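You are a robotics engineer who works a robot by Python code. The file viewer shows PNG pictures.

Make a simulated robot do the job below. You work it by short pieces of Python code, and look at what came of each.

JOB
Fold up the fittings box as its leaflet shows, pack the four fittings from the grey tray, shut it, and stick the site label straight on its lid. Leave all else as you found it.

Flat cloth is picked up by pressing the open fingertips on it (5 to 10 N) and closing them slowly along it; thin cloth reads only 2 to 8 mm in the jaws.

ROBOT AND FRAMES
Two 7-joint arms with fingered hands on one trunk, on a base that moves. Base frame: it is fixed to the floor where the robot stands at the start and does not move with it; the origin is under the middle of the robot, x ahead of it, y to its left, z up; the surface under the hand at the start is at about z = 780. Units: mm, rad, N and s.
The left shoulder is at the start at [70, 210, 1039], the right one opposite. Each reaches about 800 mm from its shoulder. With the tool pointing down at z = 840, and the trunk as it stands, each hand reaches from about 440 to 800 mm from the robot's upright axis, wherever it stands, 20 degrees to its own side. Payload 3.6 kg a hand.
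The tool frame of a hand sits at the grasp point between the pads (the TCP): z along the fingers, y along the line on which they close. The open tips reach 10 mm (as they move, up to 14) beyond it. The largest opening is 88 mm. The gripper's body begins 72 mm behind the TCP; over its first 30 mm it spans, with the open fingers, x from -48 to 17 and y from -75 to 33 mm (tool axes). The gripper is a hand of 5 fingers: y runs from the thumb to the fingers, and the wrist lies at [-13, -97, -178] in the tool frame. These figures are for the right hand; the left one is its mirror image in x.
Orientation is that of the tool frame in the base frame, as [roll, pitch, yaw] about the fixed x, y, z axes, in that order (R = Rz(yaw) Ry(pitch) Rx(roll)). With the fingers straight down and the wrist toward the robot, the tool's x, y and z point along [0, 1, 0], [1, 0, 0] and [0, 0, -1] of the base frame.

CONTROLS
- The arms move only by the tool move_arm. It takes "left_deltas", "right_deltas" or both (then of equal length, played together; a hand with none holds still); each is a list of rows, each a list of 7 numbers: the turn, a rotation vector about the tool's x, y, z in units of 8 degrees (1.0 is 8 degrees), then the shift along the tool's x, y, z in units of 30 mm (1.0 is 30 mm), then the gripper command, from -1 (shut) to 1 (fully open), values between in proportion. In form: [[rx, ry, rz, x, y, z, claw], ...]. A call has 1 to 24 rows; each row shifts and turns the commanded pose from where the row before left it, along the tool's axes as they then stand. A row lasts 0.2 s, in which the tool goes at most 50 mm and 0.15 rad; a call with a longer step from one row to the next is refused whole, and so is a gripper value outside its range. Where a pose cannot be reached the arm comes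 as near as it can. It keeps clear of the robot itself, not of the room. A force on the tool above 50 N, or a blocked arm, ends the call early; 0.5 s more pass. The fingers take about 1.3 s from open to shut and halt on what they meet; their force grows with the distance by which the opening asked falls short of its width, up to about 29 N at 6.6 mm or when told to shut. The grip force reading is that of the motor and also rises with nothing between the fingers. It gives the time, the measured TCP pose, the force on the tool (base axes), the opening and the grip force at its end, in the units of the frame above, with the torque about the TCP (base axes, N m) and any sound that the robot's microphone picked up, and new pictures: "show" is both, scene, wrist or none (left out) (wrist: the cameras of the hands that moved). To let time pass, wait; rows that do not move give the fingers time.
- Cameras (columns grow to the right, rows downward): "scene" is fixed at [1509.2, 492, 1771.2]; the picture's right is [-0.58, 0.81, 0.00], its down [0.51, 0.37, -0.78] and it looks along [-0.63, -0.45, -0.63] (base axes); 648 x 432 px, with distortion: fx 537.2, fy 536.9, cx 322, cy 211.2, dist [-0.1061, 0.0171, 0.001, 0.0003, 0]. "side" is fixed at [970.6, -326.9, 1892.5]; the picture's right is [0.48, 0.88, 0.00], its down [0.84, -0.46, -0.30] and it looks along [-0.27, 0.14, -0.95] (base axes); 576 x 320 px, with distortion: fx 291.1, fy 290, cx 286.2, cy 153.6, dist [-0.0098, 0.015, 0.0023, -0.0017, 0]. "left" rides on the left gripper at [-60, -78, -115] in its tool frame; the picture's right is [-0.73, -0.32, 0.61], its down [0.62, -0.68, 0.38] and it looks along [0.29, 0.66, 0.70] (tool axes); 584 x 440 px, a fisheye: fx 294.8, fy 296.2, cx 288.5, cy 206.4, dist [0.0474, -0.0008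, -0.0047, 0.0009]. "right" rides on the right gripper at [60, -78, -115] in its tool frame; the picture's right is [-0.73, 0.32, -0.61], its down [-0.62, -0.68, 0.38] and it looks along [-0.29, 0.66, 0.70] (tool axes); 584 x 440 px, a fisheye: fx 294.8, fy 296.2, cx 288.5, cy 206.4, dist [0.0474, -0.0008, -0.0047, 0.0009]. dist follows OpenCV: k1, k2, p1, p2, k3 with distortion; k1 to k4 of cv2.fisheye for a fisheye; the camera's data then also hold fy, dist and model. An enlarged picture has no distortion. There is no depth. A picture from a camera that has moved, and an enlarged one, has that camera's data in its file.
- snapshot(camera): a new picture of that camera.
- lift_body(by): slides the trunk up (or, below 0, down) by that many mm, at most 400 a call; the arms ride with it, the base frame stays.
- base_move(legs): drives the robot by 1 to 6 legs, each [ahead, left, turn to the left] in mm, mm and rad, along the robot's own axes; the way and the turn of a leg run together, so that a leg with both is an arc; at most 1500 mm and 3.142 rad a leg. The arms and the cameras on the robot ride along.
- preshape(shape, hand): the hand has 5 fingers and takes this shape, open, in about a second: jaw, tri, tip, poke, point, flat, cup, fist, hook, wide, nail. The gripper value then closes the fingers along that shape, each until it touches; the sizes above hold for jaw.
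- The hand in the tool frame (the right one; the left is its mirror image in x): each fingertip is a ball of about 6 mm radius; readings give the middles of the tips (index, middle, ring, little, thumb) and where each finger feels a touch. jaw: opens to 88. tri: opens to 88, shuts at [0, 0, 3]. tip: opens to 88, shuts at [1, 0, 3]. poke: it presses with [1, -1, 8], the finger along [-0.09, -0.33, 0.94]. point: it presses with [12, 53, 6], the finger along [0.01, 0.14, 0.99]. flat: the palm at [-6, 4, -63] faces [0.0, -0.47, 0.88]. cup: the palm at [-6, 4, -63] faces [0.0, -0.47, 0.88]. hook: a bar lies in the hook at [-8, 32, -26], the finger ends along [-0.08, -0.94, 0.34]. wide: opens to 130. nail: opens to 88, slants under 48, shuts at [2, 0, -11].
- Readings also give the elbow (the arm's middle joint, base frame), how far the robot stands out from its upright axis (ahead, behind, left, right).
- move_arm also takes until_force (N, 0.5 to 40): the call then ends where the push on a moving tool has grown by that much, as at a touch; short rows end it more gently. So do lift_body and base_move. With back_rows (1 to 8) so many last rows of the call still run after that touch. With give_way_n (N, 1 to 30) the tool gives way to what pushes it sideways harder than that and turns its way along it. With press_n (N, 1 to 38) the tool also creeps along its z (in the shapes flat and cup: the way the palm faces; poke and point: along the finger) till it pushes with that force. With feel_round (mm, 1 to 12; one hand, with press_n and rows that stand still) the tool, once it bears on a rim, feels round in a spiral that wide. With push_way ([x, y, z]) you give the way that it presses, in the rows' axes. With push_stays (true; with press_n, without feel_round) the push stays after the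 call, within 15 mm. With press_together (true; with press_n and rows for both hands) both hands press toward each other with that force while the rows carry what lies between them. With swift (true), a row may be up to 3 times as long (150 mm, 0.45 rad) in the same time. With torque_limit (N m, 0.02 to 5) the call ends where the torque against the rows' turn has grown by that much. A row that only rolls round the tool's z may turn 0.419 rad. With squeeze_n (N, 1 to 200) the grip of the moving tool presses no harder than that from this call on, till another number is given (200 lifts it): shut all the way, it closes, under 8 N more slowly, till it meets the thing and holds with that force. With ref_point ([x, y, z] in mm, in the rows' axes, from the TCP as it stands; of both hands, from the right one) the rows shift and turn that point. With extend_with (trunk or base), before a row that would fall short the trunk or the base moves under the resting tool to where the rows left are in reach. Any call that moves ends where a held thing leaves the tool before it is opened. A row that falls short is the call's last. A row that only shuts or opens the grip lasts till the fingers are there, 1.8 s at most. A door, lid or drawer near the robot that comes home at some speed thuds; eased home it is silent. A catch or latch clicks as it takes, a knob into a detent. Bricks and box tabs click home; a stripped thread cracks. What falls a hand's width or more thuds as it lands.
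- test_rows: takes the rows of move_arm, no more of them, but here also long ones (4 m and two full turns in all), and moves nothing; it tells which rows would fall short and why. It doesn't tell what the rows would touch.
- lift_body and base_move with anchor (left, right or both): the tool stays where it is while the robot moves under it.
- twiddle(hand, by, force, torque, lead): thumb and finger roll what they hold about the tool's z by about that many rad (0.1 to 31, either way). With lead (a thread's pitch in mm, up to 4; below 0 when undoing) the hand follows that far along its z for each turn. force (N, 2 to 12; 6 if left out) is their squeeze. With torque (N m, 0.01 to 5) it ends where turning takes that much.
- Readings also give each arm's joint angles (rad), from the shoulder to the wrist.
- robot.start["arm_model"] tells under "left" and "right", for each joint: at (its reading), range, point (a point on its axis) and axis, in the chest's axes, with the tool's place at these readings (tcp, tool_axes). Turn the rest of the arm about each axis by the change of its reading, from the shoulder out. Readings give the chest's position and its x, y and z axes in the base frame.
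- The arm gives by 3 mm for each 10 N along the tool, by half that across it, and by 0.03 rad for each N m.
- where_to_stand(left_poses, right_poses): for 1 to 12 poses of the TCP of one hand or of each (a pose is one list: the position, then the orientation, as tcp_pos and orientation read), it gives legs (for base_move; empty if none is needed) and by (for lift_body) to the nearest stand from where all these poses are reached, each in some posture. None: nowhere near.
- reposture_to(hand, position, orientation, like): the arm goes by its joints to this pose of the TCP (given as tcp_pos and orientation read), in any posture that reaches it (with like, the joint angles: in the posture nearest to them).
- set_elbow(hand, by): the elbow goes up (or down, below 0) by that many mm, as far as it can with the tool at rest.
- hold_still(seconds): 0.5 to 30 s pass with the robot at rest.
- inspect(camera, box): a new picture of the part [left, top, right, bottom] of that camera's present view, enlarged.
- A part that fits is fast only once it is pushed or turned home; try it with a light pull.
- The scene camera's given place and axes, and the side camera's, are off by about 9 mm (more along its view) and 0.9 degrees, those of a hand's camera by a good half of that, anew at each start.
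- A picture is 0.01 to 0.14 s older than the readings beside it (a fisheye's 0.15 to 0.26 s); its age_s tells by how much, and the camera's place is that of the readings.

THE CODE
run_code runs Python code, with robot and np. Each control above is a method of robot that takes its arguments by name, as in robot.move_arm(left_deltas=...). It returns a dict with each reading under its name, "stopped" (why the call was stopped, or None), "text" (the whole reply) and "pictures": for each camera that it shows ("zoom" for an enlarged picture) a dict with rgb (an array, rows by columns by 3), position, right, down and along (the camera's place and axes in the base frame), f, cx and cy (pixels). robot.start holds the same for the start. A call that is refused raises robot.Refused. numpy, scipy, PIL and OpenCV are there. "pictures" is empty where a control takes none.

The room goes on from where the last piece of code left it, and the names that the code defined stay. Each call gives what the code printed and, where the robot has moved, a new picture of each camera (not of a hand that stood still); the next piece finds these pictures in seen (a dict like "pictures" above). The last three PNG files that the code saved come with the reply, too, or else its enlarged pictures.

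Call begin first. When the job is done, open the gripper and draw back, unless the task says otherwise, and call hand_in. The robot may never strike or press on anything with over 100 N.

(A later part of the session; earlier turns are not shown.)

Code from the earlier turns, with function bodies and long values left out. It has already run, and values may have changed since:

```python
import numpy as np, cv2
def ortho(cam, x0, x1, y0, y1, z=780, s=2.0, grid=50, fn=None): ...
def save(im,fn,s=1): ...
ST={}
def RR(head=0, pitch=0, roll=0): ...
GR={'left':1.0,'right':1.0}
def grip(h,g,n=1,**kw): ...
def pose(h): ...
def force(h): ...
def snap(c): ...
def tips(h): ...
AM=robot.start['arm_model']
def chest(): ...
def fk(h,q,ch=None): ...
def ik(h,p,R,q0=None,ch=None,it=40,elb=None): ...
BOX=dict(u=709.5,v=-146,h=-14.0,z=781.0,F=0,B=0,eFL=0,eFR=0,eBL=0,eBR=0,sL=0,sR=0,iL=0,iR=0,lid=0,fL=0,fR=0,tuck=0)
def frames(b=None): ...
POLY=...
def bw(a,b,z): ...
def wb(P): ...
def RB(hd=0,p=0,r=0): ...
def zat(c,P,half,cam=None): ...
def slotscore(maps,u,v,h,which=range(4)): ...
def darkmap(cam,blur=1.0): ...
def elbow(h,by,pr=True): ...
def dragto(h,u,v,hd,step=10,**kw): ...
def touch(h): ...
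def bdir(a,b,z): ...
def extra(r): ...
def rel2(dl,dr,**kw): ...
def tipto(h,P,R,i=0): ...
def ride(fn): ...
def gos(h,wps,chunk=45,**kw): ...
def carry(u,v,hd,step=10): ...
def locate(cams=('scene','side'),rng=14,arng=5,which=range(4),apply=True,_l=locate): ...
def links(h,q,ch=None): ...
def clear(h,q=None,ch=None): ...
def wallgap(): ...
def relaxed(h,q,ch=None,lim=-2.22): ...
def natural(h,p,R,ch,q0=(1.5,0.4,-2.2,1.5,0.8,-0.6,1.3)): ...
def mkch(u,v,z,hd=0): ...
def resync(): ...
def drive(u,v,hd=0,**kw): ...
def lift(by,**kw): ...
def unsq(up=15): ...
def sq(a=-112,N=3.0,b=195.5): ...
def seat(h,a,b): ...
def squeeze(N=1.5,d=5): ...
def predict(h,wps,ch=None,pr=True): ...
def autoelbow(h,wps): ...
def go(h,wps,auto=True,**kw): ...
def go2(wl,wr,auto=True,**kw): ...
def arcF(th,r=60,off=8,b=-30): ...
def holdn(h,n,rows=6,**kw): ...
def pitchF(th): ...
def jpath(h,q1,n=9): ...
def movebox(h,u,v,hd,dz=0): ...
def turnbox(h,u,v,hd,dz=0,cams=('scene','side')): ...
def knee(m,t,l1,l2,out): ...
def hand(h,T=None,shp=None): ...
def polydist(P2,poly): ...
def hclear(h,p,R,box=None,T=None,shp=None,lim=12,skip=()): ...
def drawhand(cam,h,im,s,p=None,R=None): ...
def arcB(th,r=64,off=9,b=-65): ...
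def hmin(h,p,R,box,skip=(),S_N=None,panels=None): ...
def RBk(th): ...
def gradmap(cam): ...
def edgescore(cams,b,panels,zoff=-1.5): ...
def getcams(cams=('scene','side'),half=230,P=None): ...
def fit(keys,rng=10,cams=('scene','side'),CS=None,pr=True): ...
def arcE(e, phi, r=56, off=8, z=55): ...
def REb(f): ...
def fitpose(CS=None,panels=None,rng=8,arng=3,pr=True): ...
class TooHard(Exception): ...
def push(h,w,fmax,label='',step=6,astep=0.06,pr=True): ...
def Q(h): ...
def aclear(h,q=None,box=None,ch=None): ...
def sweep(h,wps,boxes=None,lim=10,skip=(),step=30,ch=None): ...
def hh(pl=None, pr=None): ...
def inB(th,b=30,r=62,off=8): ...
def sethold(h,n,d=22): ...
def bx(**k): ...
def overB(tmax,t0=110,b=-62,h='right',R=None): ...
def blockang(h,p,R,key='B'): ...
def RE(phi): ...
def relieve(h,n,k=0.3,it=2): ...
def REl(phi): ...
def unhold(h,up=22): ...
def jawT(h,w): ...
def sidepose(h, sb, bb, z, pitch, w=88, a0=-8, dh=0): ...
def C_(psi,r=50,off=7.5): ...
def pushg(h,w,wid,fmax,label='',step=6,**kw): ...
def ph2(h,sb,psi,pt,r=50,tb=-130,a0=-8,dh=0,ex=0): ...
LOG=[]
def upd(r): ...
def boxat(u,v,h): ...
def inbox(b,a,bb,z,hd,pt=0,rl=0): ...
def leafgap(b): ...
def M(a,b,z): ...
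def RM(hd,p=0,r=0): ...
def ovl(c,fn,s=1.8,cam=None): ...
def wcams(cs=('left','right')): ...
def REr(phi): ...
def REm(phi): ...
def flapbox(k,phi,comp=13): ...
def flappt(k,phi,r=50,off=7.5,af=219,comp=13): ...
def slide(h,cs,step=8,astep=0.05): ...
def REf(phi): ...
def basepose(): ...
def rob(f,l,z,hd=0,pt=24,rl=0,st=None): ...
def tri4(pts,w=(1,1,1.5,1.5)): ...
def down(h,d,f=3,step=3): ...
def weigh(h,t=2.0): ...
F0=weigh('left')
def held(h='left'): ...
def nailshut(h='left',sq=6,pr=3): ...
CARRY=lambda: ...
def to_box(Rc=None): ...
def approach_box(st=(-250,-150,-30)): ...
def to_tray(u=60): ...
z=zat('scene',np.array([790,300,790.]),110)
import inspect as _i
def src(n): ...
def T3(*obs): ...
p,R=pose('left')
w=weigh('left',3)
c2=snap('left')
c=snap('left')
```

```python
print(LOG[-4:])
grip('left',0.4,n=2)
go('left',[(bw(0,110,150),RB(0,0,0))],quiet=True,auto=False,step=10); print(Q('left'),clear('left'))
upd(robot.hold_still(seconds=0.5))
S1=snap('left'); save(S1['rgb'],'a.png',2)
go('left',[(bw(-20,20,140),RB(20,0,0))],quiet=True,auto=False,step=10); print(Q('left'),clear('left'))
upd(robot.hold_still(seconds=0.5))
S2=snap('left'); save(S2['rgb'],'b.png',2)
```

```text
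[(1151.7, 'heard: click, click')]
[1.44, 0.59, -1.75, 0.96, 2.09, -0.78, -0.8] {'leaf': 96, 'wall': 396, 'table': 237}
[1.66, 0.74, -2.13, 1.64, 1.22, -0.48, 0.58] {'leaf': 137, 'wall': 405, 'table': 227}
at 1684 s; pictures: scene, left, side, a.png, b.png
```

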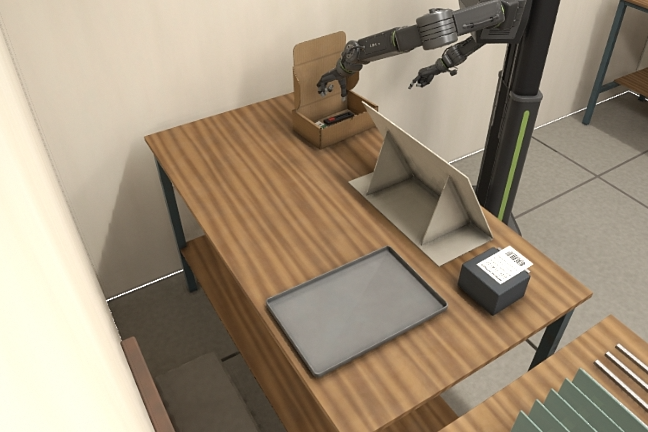

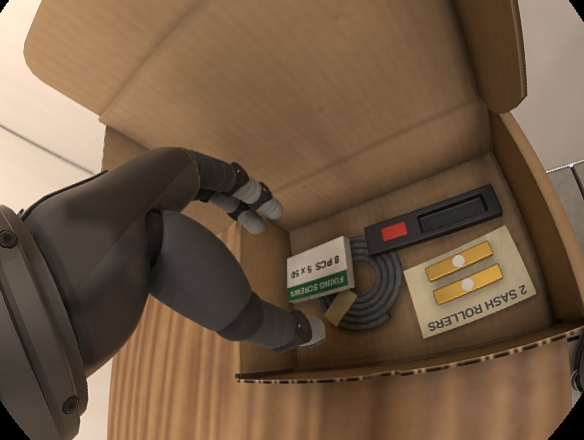

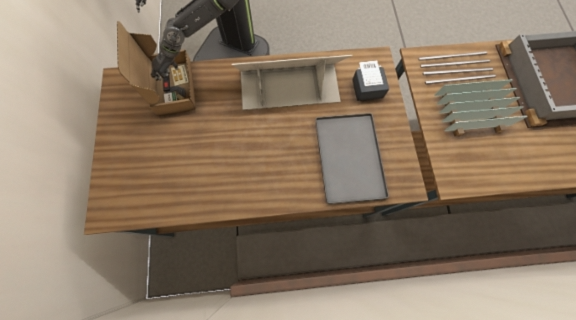

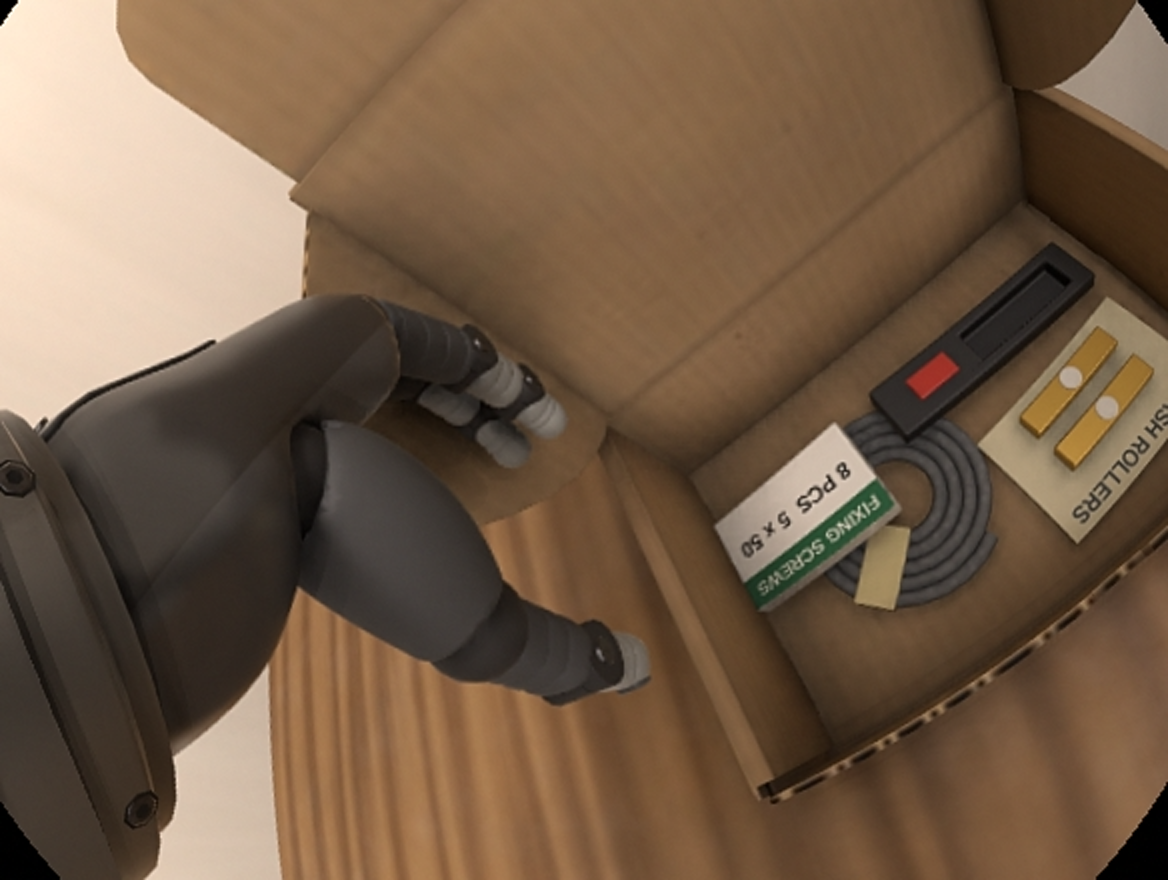

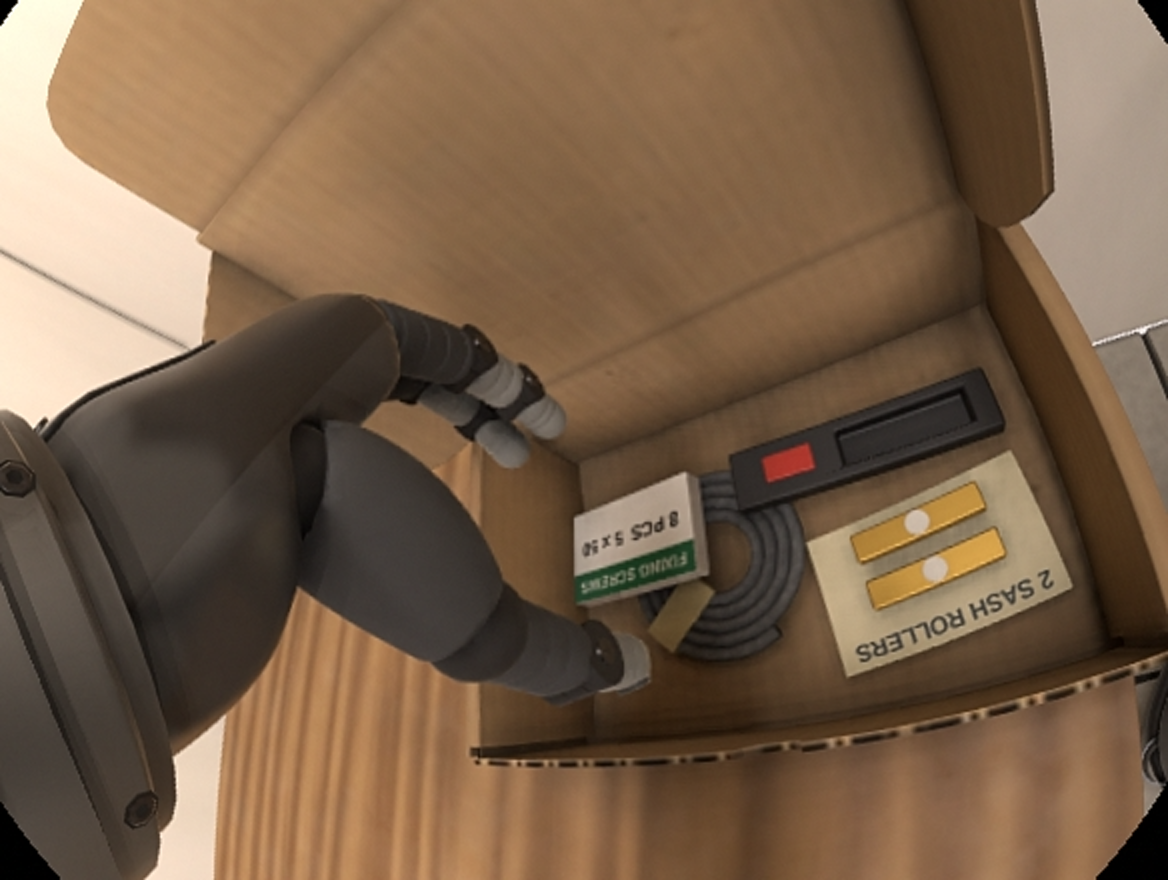

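```python
for nm,a,b in [('back-left',(714,525),(573,517)),('back-right',(835,423),(686,472)),('front-right',(896,505),(698,569)),('front-left',(757,607),(576,601)),
               ('latch red back',(871,394),(730,454)),('latch red front',(911,432),(741,510)),('latch end back',(1053,243),(979,368)),('latch end front',(1093,277),(1005,425)),('card FL',(1078,541),(846,676)),('card BL',(980,444),(808,543)),('card BR',(1107,298),(1011,451))]:
    P,e=T3((S1,a),(S2,b)); print(nm,wb(P).round(1),e)
```

```text
back-left [ 40.4 109.5  13.4] [0.3, 0.3]
back-right [38.8 36.7 23.2] [0.3, 0.3]
front-right [-7.3 38.  24. ] [0.2, 0.2]
front-left [ -4.9 110.8  14.2] [0.4, 0.4]
latch red back [41.7 15.8 17.8] [0.2, 0.2]
latch red front [13.2 14.3 22.8] [0.4, 0.4]
latch end back [  39.2 -100.1   13.1] [0.0, 0.0]
latch end front [  14.4 -101.1    8.7] [0.7, 0.7]
card FL [-62.6 -12.1   8.2] [0.4, 0.4]
card BL [-4.9 -7.3  6.5] [0.3, 0.3]
card BR [   4.6 -100.1    3.7] [0.4, 0.4]
at 1684 s; pictures: none, as the robot has not moved
```

```python
grip('left',58/44-1,n=2)
print(hclear('left',bw(15,61,19),RB(0,0,0),lim=15))
go('left',[(bw(5,55,125),RB(0,0,0)),(bw(15,60,70),RB(0,0,0)),(bw(15.5,61,36),RB(0,0,0))],quiet=True,auto=False,step=7,astep=0.06); print(wb(pose('left')[0]),force('left'),ST.get('left_touch'))
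print([wb(x).round(1) for x in tips('left')])
upd(robot.hold_still(seconds=0.5))
c=snap('left'); save(c['rgb'],'a.png',2)
```

```text
{'Lp/iL': 7, 'Lm/iL': 8, 'Id/bot': 9, 'Lp/rL': 9, 'Td/bot': 10, 'Md/bot': 11, 'Mm/B': 11, 'Mp/B': 11, 'palm/fL': 12, 'Id/table': 12, 'palm/rL': 14, 'palm/iL': 14, 'Lp/eBL': 15, 'Lm/eBL': 15, 'Ld/iL': 15, 'Lp/fL': 15}
[16.92 61.84 36.5 ] [-0.11 -0.49 -0.1 ] None
[array([51.1, 54.7, 32.5]), array([52.2, 69.1, 34.1]), array([10.9, 83.3, 82.8]), array([ 9.6, 93. , 87.3]), array([-18.7,  61.5,  33.4])]
at 1691 s; pictures: scene, left, side, a.png
```

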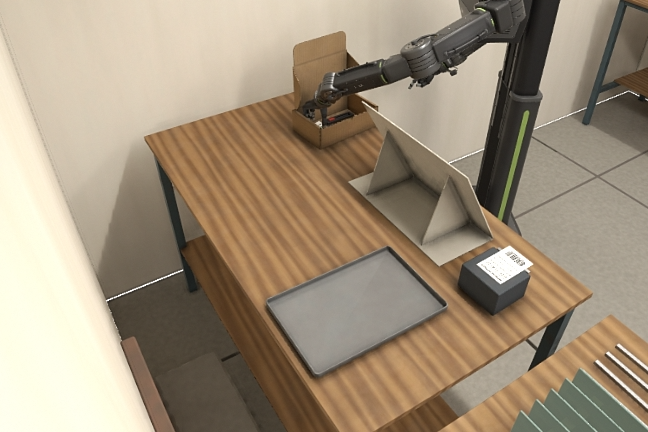

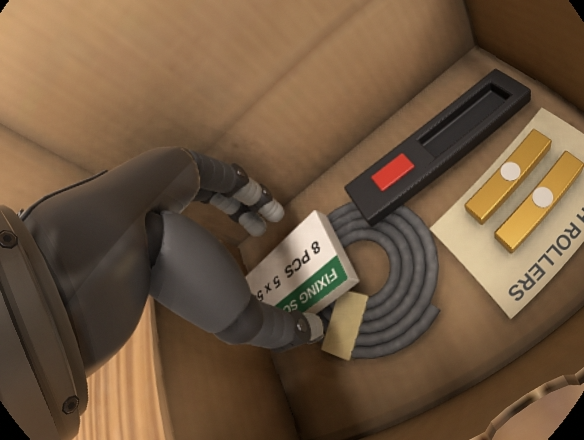

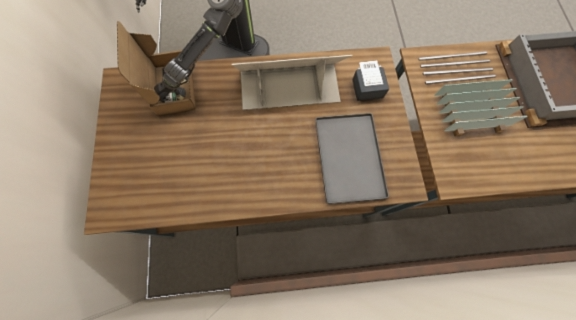

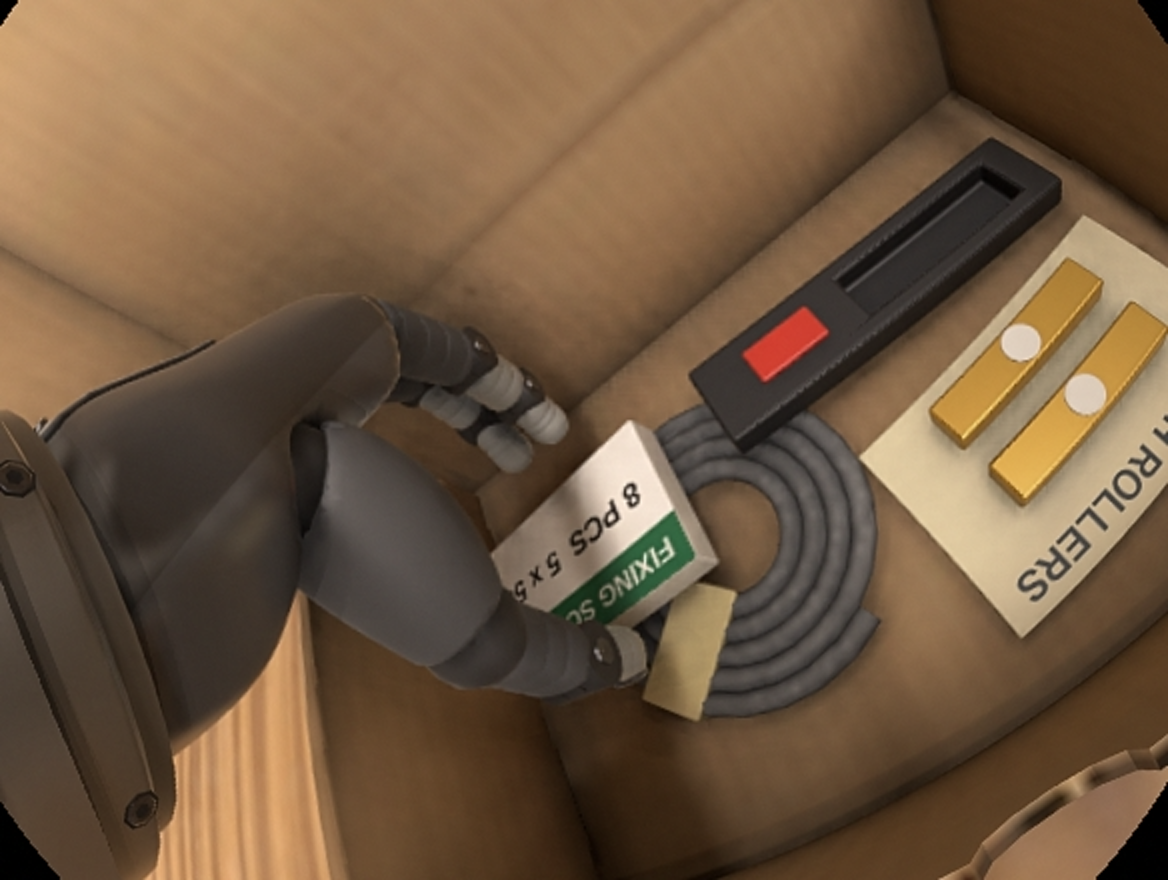

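```python
down('left',19,f=1.5,step=2); print(wb(pose('left')[0]))
p,R=pose('left')
go('left',[(p+np.array([0,0,0.8]),R)],quiet=True,auto=False,step=2)
grip('left',-1,n=4,squeeze_n=9)
print(ST['left_grip_width'],ST['left_gripper_force'],ST.get('left_touch'),force('left'),wb(pose('left')[0]))
held()
z=wb(pose('left')[0])[2]
go('left',[(bw(15,58,z+5),RB(0,0,0)),(bw(0,40,z+6),RB(0,0,0))],quiet=True,auto=False,step=3); held(); print(force('left'))
upd(robot.hold_still(seconds=0.5))
c=snap('left'); save(c['rgb'],'a.png',2)
```

```text
down None tcp [ 372.7 -333.3  799.1] F [-0.9 -0.1  1.7] tipz [795.  796.6 845.5 849.9 796.2] [None, None, None, None, [-2.7, -40.0, 9.4]]
[16.02 61.37 16.6 ]
42.4 9.1 [[-6.6, 22.3, 2.8], [7.0, 22.9, 3.3], None, None, [-0.9, -25.3, 4.0]] [0.09 0.8  0.2 ] [15.95 61.24 16.9 ]
held 42.4 9.1 [[-6.6, 22.3, 2.8], [7.0, 22.9, 3.3], None, None, [-0.9, -25.3, 4.0]] None
held 42.4 8.9 [[-6.8, 23.3, 3.0], [7.6, 22.9, 3.0], None, None, [-0.1, -25.1, 2.7]] None
[-0.23 -0.21 -0.5 ]
at 1699 s; pictures: scene, left, side, a.png
```

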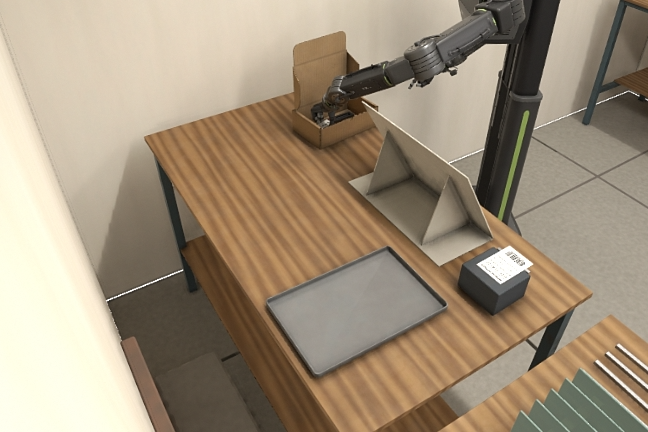

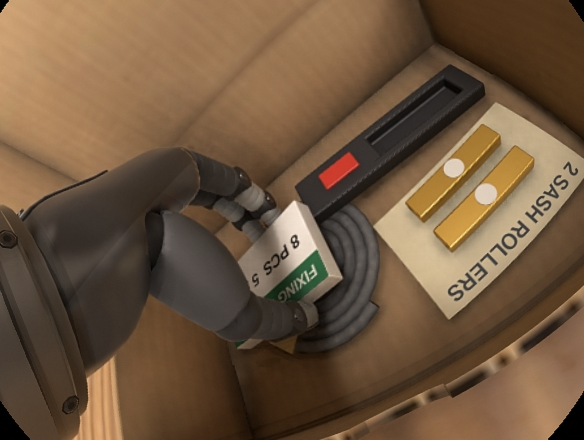

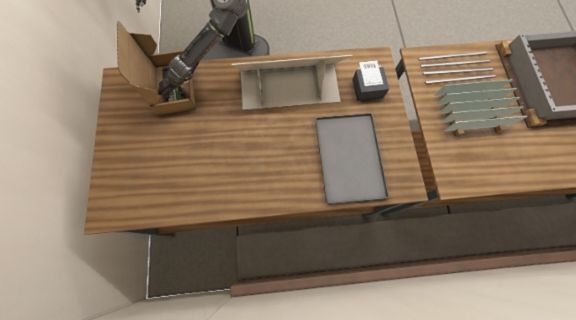

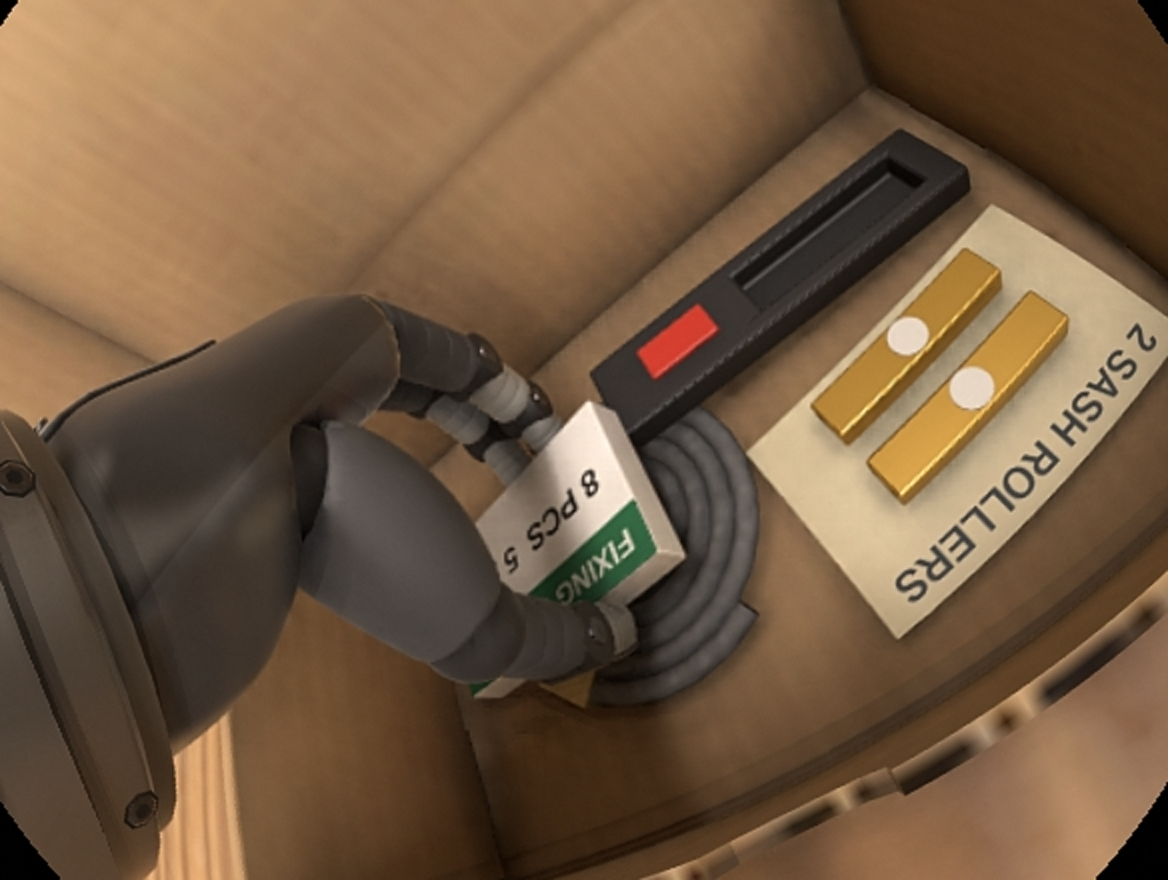

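```python
z=wb(pose('left')[0])[2]
go('left',[(bw(-11,37,z),RB(0,0,0))],quiet=True,auto=False,step=3); held(); print(force('left'))
down('left',6,f=1.2,step=1); print(wb(pose('left')[0]))
grip('left',56/44-1,n=3); print(force('left'),ST.get('left_touch'), ST['left_grip_width'])
go('left',[(bw(-11,37,50),RB(0,0,0))],quiet=True,auto=False,step=4); print(force('left'))
go('left',[(bw(-20,20,140),RB(20,0,0))],quiet=True,auto=False,step=8)
upd(robot.hold_still(seconds=0.5))
S2=snap('left'); save(S2['rgb'],'b.png',2)
PACKED=S2
```

```text
held 42.4 9.2 [[-7.1, 23.0, 3.1], [7.2, 23.1, 3.6], None, None, [0.9, -25.1, 2.4]] None
[ 0.42  0.29 -1.4 ]
down None tcp [ 345.6 -309.5  800.7] F [ 0.2 -0.1 -0.5] tipz [797.7 798.  855.3 858.5 797.5] [[-7.5, 23.2, 3.3], [6.5, 23.1, 3.2], None, None, [0.7, -24.6, 2.7]]
[-10.83  37.37  18.2 ]
[0.78 0.45 0.6 ] None 55.8
[ 0.93 -0.14  0.8 ]
at 1709 s; pictures: scene, left, side, b.png
```

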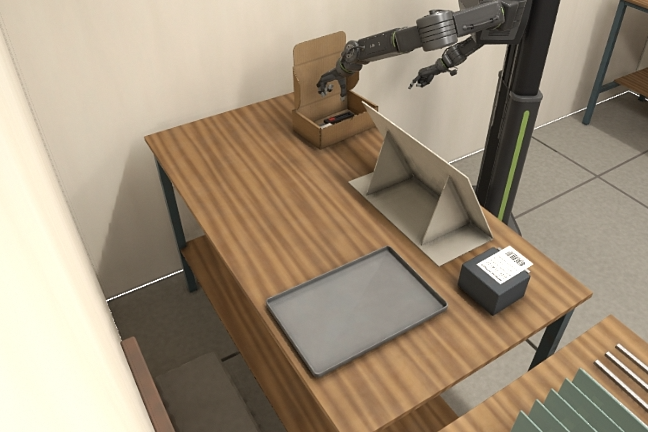

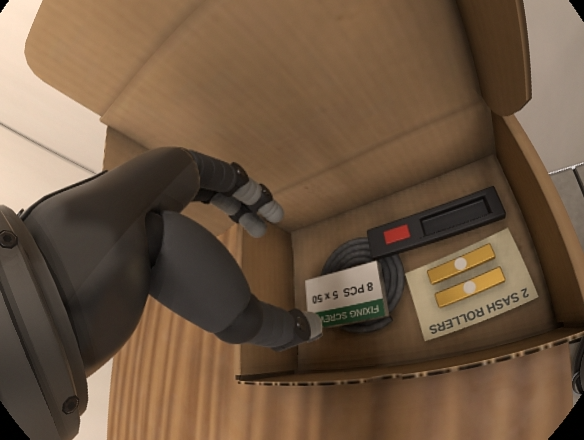

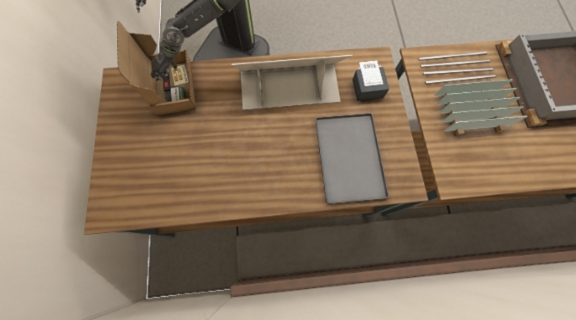

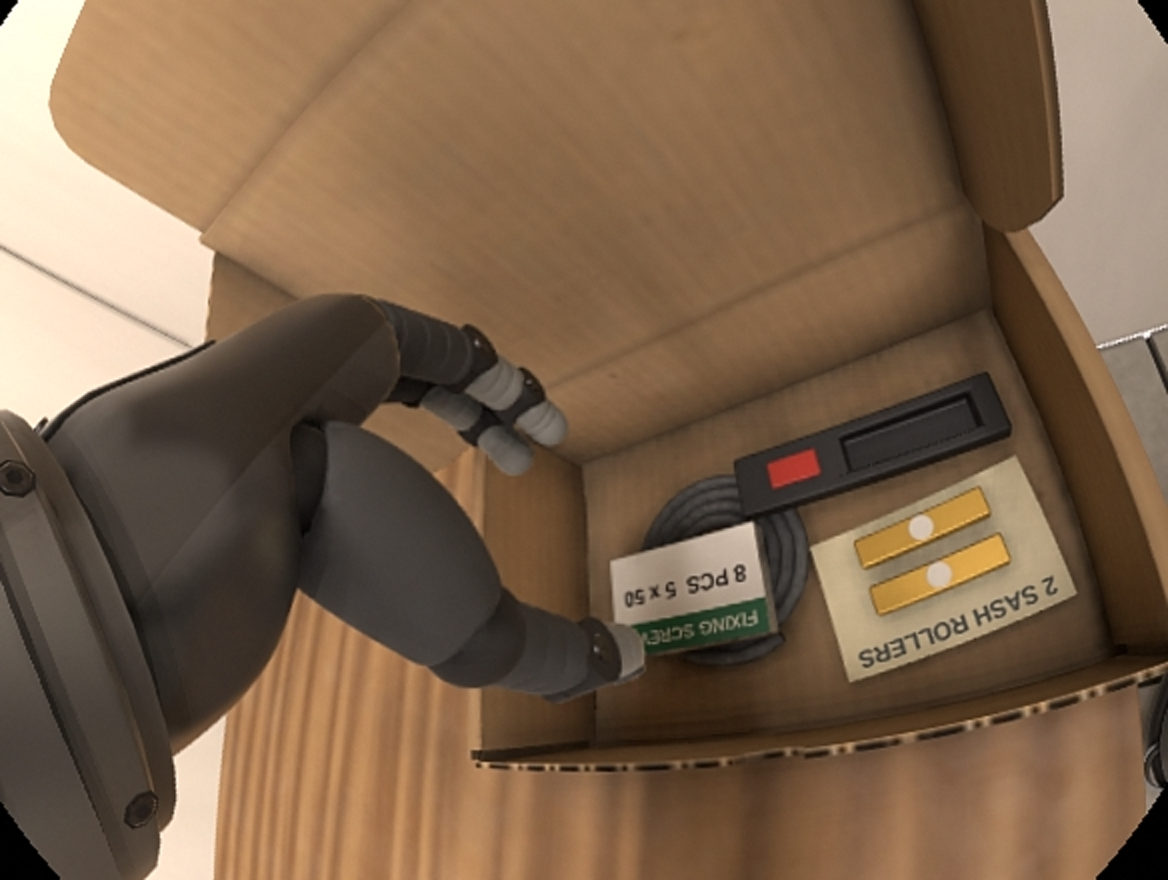

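```python
for k in ['lid','fL','fR','tuck','F','B']: print(k,np.array(POLY[k]).round(1).tolist())
print(Q('right'),pose('right'))
```

```text
   names ('np', 'array', 'ST') consts [None, '_fingertips']
   names ('chest', 'np', 'array', 'ST', 'float', 'AM', 'range', 'fk', 'r_', 'rlog', 'T', 'linalg', 'norm', 'vstack', 'cross', 'ones', 'solve', 'eye', 'any', 'min', 'abs', 'max', 'clip') consts [None, '_joint angles', 'range', 300, 0.001, 7, 3, 6, 1, 0, 0.25, 1e-09]
   names ('np', 'array', 'float', 'rod', 'D2R') consts [None, 3, (0, 0, 1)]
   names ('np', 'array', 'ST', 'start', 'enumerate', 'float', 'update', 'BOX', 'interp', 'nsteps', 'ik', 'max', 'clear', 'items', 'min', 'get', 'len', 'aclear', 'hclear', 'print', 'round', 'tolist', 'list', 'values') consts [None, '_joint angles', 0, 1, (999, ''), 0.15, 1000000000.0, ('box', 'lim', 'skip'), 99, 2, 'e%.3f']
   names ('links', 'ST', 'frames', 'items', 'min', 'round', 'np', 'hypot', 'polydist', 'POLY') consts [None, '_joint angles', 16, 3, 8, (1000000000.0, ''), 2, 1.5]
   names ('pose', 'hand', 'ST', 'ik', 'links', 'append', 'np', 'vstack', 'c_', 'T', 'linalg', 'norm', 'unravel_index', 'argmin', 'shape', 'round', 'min') consts [None, 'left', 'right', '_joint angles', 0, 8, 16, 3, 'fore', 2, ('axis',)]
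   names ('frames',) consts [None, 1, 3]
   names ('BOX', 'Hm', 'rod', 'D2R', 'hinge') consts [None, (0, 0, 1), 'h', 'u', 'v', 'z', 'bot', (-79, 0, 0), (0, 1, 0), 'F', (79, 0, 0), (0, -1, 0), 'B', (155.5, 0, 0), 'lid', (309, 0, 0), 'tuck', ((1, 'L'), (-1, 'R')), 0, 120, 'eF', 'eB', 122.5, 's', 201.5, 'i', 2, 'r', 207.5, 111.5, 'f']
   names ('np', 'array', 'ST', 'float', 'copy', 'enumerate', 'zip', 'knee', 'min') consts [None, '_fingertips', 'right', 1, -1, 0, '_shape', 4, ((6, 18, -68), (-9, 20, -66), (-23, 17, -69), (-36, 12, -75)), 'IMRL', 3, 0.85, 2, -30, (0, 8, 45.0), 8, 18, 43, 38, (0, 1, -0.3), 0.55, 9, 'p', 7, 'm', 6.5, 5.5, 'd', (2, -40, -95.0), ('point', 'poke', 'fist'), (12, -28, -55.0), 14, 22, -22, 0.45, -55.0, -40, -4, 17, 12, 'Tb', 'Tp', 'Td', (1, -15, -31), -80, 0.7, -38, -118, 15, 'palm', (-13, -52, -122), (-13, -68, -141), 34, 37, 'ring', (-13, -97, -178), 48, 'wrist', (64, -86, -124), (20, -75, -140), 20, 'cam', (4,)]
   names ('RR', 'BOX') consts [None, 'h']
   names ('getcams', 'isinstance', 'tuple', 'AFF', 'get', 'list', 'POLY', 'BOX', 'np', 'arange', 'array', 'edgescore', 'convolve', 'pad', 'sum', 'int', 'argmax', 'len', 'float', 'round', 'print', 'save', 'zeros', 'uint8') consts [None, 'h', 1.0, 0.4, 0.01, 1, 'edge', ('mode',), (0.25, 0.5, 0.25), 'valid', 0, 2, 1e-09, (4, 4, 3), 'z.png']
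   names ('zat', 'bw', 'snap', 'gradmap') consts [None, ('scene', 'side'), 20, 0, 90]
   names ('upd', 'robot', 'set_elbow', 'print', 'toT', 'ST', 'round', 'clear') consts [None, ('hand', 'by'), '  ', 'elbow ->', '_elbow']
   names ('autoelbow', 'predict', 'PRED', 'clear', 'Unsafe', 'str', '_go2', 'wallgap', 'print') consts [None, 'left', 'right', False, ('pr',), 0, 'wall', 30, 2, 'auto', '   WALLGAP']
   names ('start', 'predict', 'torows', 'mkpath', 'GR', 'len', 'robot', 'test_rows', 'print', 'split', 'min', 'clear', 'values', 'Unsafe', 'range', 'upd', 'move_arm', 'extra', 'settle', 'brief', 'pose', 'np', 'linalg', 'norm', 'Rot', 'from_matrix', 'T', 'as_rotvec', 'D2R') consts [None, 24, 16, '_deltas', 'text', '\n', 'fingertips', False, ('pr',), 2, 0.03, ' clearance ', ' err ', -1, 0, 'stopped', 'press_n', 'give_way_n', 1, 3.5, 1.5, '   err', 'ang %.1f', 40, '   clear', ()]
   names ('np', 'array', 'ST', 'mkpath', 'ik', 'max', 'relaxed', 'clear', 'items', 'min', 'get', 'PRED', 'print', 'round', 'tolist', 'fk', 'values') consts [None, '_joint angles', 0, 30, 0.15, 2, -2.25, 1000000000.0, 'predict', 'worst', 'end', 'err %.3f', 'q', 'elbow', 3]
   names ('links', 'ST', 'dict', 'round', 'dleaf', 'min', 'np', 'hypot', 'maximum') consts [None, '_joint angles', 24, 0, 3, 183, 1, 731, 2, 780, ('leaf', 'wall', 'table')]
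   names ('predict', 'PRED', 'ST', 'elbow') consts [None, False, ('pr',), 0, '_joint angles', 2, 'wall', 45, -1.6, 60, -80, 'leaf', 40, -2.42]
   names ('upd', 'robot', 'hold_still', 'RT', 'T', 'np', 'array', 'get') consts [None, ('seconds',), ('left', 'right'), '_mean force', '_force']
lid [[155.5, -111.5], [155.5, 111.5], [309.0, 111.5], [309.0, -111.5]]
fL [[158.0, 111.5], [160.0, 122.0], [170.0, 139.0], [194.0, 162.0], [226.0, 180.0], [279.0, 180.0], [302.0, 111.5]]
fR [[158.0, -111.5], [160.0, -122.0], [170.0, -139.0], [194.0, -162.0], [226.0, -180.0], [279.0, -180.0], [302.0, -111.5]]
tuck [[309.0, -106.5], [309.0, 106.5], [360.0, 106.5], [374.0, 101.0], [380.0, 87.0], [380.0, -87.0], [374.0, -101.0], [360.0, -106.5]]
F [[-79.0, -120.0], [-79.0, 120.0], [-157.5, 120.0], [-157.5, 10.0], [-147.0, 0.0], [-157.5, -10.0], [-157.5, -120.0]]
B [[79.0, -120.0], [79.0, 120.0], [155.5, 120.0], [155.5, -120.0]]
[-1.01, 0.33, 0.15, 1.85, -0.47, -0.02, 0.88] (array([-261.42, -529.66,  687.7 ]), array([[ 0.57,  0.81,  0.17],
       [ 0.82, -0.55, -0.11],
       [ 0.  ,  0.21, -0.98]]))
at 1709 s; pictures: none, as the robot has not moved
```

```python
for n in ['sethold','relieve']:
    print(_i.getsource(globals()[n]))
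print({k:v for k,v in ST.items() if 'chest' in k or 'trunk' in k}, chest())
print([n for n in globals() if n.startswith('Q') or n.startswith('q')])
print(AM['right'] if 'right' in AM else AM)
print(ST['right_fingertips'], ST.get('right_shape'), GR)
```

```text
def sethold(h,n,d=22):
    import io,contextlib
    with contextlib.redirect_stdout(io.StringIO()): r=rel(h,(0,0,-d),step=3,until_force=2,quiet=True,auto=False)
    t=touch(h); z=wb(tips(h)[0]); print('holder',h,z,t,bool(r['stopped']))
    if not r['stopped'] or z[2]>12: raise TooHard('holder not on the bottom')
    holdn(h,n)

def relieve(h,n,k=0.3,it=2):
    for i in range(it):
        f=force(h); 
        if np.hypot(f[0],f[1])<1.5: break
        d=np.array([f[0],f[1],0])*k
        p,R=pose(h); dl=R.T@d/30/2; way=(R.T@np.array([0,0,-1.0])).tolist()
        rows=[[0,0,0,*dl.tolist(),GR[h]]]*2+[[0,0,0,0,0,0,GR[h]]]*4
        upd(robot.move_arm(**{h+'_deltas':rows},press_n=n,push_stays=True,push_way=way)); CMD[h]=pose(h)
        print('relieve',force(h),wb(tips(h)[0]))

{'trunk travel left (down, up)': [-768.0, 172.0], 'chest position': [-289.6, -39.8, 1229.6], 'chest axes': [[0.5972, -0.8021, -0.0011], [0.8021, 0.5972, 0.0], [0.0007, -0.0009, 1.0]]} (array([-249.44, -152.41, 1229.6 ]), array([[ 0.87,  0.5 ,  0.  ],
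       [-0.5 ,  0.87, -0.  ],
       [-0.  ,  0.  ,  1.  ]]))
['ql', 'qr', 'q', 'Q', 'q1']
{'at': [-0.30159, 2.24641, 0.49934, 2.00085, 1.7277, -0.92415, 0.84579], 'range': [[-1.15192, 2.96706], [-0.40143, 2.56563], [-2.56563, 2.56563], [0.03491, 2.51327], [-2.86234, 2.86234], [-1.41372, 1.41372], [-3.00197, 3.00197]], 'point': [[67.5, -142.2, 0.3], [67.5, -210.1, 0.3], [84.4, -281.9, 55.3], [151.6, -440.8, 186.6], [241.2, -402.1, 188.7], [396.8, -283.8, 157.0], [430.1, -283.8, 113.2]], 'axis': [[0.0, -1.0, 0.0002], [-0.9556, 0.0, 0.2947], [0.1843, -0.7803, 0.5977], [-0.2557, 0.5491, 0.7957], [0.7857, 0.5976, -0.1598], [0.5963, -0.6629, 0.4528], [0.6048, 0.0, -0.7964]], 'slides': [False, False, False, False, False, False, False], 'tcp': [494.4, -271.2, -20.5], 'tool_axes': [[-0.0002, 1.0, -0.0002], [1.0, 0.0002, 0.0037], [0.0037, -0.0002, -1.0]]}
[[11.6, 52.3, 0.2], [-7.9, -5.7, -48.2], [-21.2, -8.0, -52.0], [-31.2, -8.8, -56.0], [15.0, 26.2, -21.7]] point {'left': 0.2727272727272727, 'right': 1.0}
at 1709 s; pictures: none, as the robot has not moved
```

```python
rng=np.random.default_rng(1)
def sols(h,p,R,n=40,ch=None):
    lo,hi=np.array(AM[h]['range']).T; out=[]
    for i in range(n):
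        q0=lo+(hi-lo)*rng.random(7)
        r=ik(h,p,R,q0=q0,ch=ch,it=80)
        q,e=r[0],r[1]
        if e<0.003 and all(np.abs(q-o).max()>0.35 for o in out): out.append(q)
    return out
print(ik('right',*pose('right')))
Rh=RB(90,30,0); ph=tipto('right',bw(-10,-121,110),Rh); print(ph)
ph=ph[0] if isinstance(ph,tuple) else ph
for q in sols('right',ph,Rh): print(q.round(2),clear('right',q),fk('right',q)[2][3].round())
print('from current',ik('right',ph,Rh))
```

```text
(array([-1.  ,  0.33,  0.14,  1.84, -0.47, -0.03,  0.88]), np.float64(0.0001285803573730869))
(array([ 144.86, -346.5 ,  866.52]), array([[-0.12,  0.86,  0.5 ],
       [ 0.99,  0.1 ,  0.06],
       [ 0.  ,  0.5 , -0.87]]))
[ 0.78  0.62 -1.61  2.   -0.4  -0.81  1.41] {'leaf': 318, 'wall': 67, 'table': 183} [-210. -596. 1041.]
[-0.2  -0.06 -0.37  2.   -2.82  0.73  2.67] {'leaf': 318, 'wall': 296, 'table': 182} [-309. -327.  925.]
[-0.29 -0.4  -0.14  2.    0.43 -0.87 -0.95] {'leaf': 318, 'wall': 296, 'table': 183} [-279. -235.  952.]
[ 0.23  0.48 -0.97  2.   -0.15 -0.67  0.68] {'leaf': 318, 'wall': 134, 'table': 183} [-285. -514.  959.]
[ 1.29  0.47 -2.2   2.   -0.45 -1.01  1.96] {'leaf': 318, 'wall': 62, 'table': 182} [-121. -604. 1134.]
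[-0.18 -0.02 -0.4   2.    0.29 -0.72 -0.4 ] {'leaf': 318, 'wall': 296, 'table': 183} [-311. -339.  923.]
[ 0.7   0.62 -1.52  2.    2.76  0.79 -1.81] {'leaf': 318, 'wall': 71, 'table': 182} [-222. -590. 1028.]
from current (array([ 0.12,  0.41, -0.83,  2.  , -0.06, -0.65,  0.46]), np.float64(0.00038252579995300573))
at 1709 s; pictures: none, as the robot has not moved
```

```python
go('left',[(bw(-90,0,230),RB(0,20,0))],quiet=True,auto=False,step=12); print(Q('left'),clear('left'))
W=[(np.array([-120,-450,780.]),RR(-15,20,0)),(np.array([20,-380,890.]),RB(90,30,0)),tipto('right',bw(-10,-121,120),Rh)]
predict('right',W)
sweep('right',W)
```

```text
[1.6, 1.21, -1.88, 1.9, 2.05, -0.37, -0.65] {'leaf': 103, 'wall': 472, 'table': 288}
predict right worst {'leaf': 320, 'wall': 125, 'table': 190} end {'leaf': 320, 'wall': 158, 'table': 190} err 0.000 q [0.13, 0.42, -0.84, 2.02, -0.06, -0.68, 0.48] elbow [-295. -488.  948.]
0 [-0.89, 0.53, -0.19, 2.2, -0.49, -0.3, 0.77] e0.000 [536, 183, 371] (418, 'sR') {}
1 [-0.24, 0.76, -0.67, 2.37, -0.14, -0.57, 0.58] e0.000 [408, 125, 293] (308, 'fR') {}
2 [0.13, 0.42, -0.84, 2.02, -0.06, -0.68, 0.48] e0.000 [320, 130, 190] (181, 'fR') {}
at 1711 s; pictures: scene, left, side
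```

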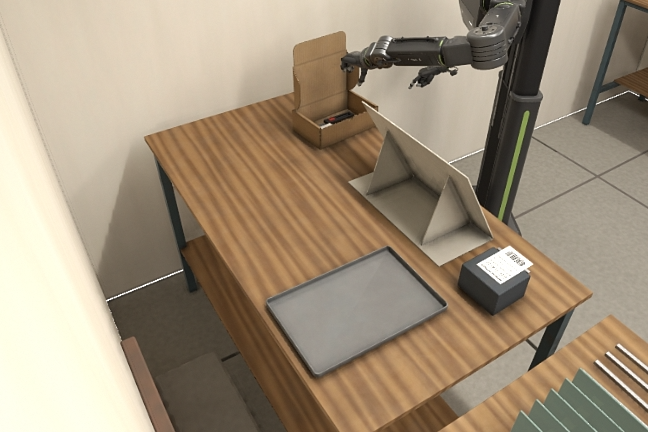

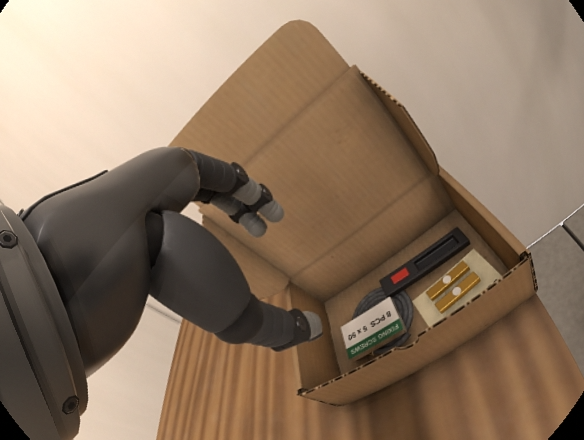

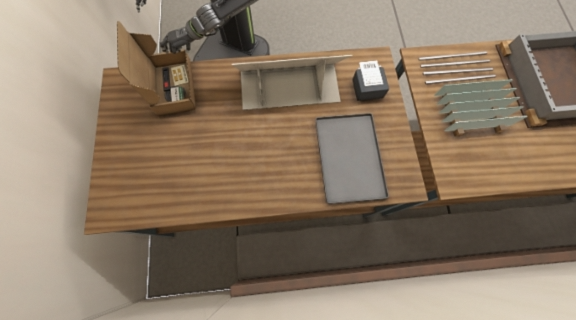

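```python
W=[(np.array([-100,-450,760.]),RR(-15,20,0)),(np.array([50,-380,860.]),RB(90,30,0)),tipto('right',bw(-10,-150,120),Rh)]
for w in W:
    go('right',[w],quiet=True,step=20,astep=0.08); print(Q('right'),clear('right'))
upd(robot.hold_still(seconds=0.5))
CS=getcams(('scene','side','left','right'))
fitpose(CS,rng=4,arng=2); fit(['lid','tuck','fL','fR','F','B'],CS=CS,rng=6)
ovl('right','a.png'); ovl('left','b.png')
print(BOX)
```

```text
[-0.8, 0.49, -0.24, 2.12, -0.47, -0.3, 0.72] {'leaf': 522, 'wall': 243, 'table': 349}
[-0.17, 0.67, -0.71, 2.22, -0.15, -0.52, 0.56] {'leaf': 387, 'wall': 135, 'table': 253}
[0.05, 0.48, -0.82, 2.12, -0.09, -0.67, 0.49] {'leaf': 335, 'wall': 153, 'table': 211}
pose [ 309.69 -325.29  -83.23] [np.float64(131.0), np.float64(131.0), np.float64(130.9)]
{'lid': (5.6, [6.0, 5.0, -1.0, 5.0]), 'tuck': (-5.2, [-6.0, -6.0, -3.0, -1.0]), 'fL': (80.1, [80.0, 80.0, 90.0, 92.0]), 'fR': (89.8, [89.0, 91.0, 90.0, 99.0]), 'F': (87.6, [87.0, 87.0, 88.0, 88.0]), 'B': (88.7, [89.0, 89.0, 88.0, 88.0])}
{'u': np.float64(309.6949304799114), 'v': np.float64(-325.28996744325866), 'h': np.float64(-83.23139476003146), 'z': 782.5, 'F': 87.62514292217291, 'B': 88.6873934317502, 'eFL': 90, 'eFR': 90, 'eBL': 90, 'eBR': 90, 'sL': 90.38674986616824, 'sR': 89.78512275323668, 'iL': 180, 'iR': 180, 'lid': 5.5721317818233365, 'fL': 80.10307703116379, 'fR': 89.76503215271782, 'tuck': -5.224547852486804}
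at 1719 s; pictures: scene, right, side, a.png, b.png
```

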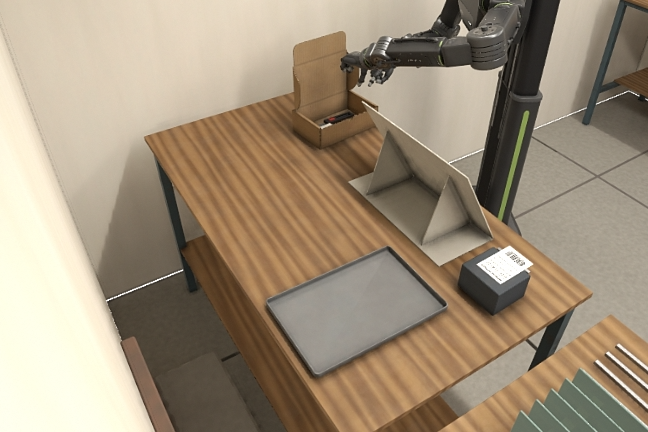

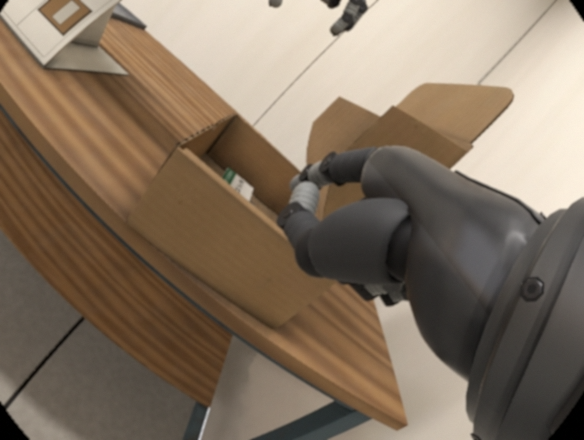

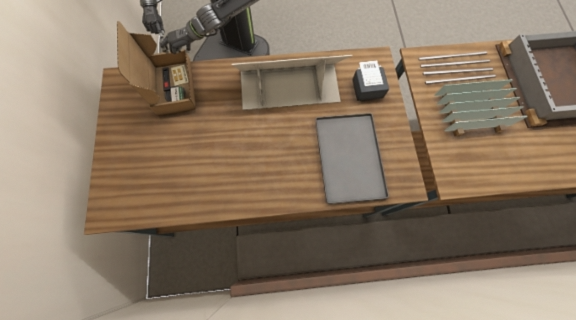

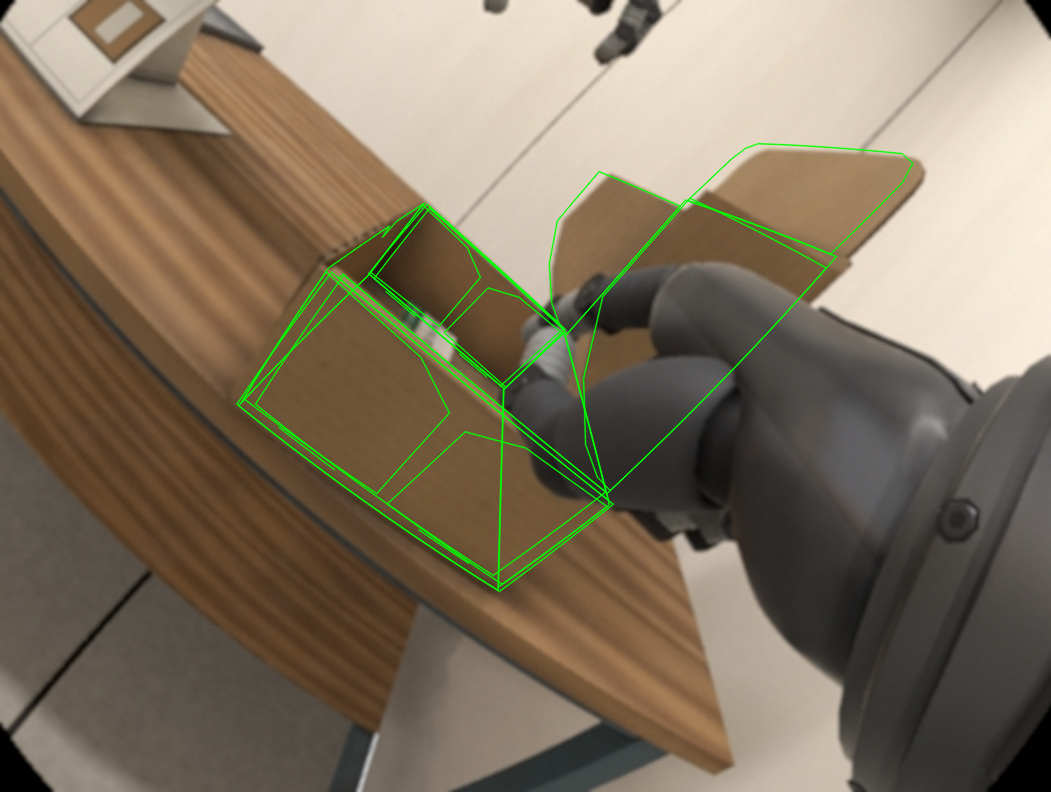

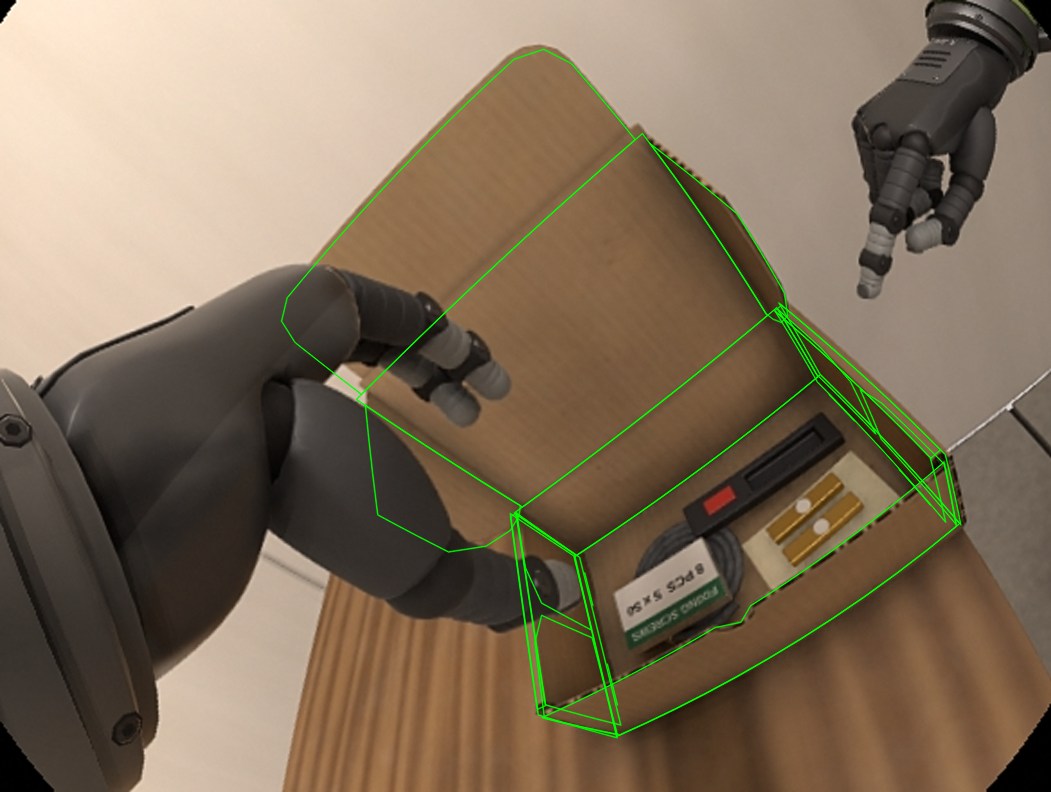

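```python
A1=snap('left'); R1=snap('right')
go('left',[(bw(-100,-60,200),RB(25,35,0))],quiet=True,auto=False,step=12); print(Q('left'),clear('left'),hh())
upd(robot.hold_still(seconds=0.5))
A2=snap('left')
save(A1['rgb'],'a.png',2); save(A2['rgb'],'b.png',2); save(R1['rgb'],'c.png',2)
```

```text
[0.6, 1.29, -1.15, 2.33, -0.26, -0.53, 1.44] {'leaf': 168, 'wall': 474, 'table': 228} (136, 'Id', 'Im')
at 1722 s; pictures: scene, left, side, a.png, b.png, c.png
```

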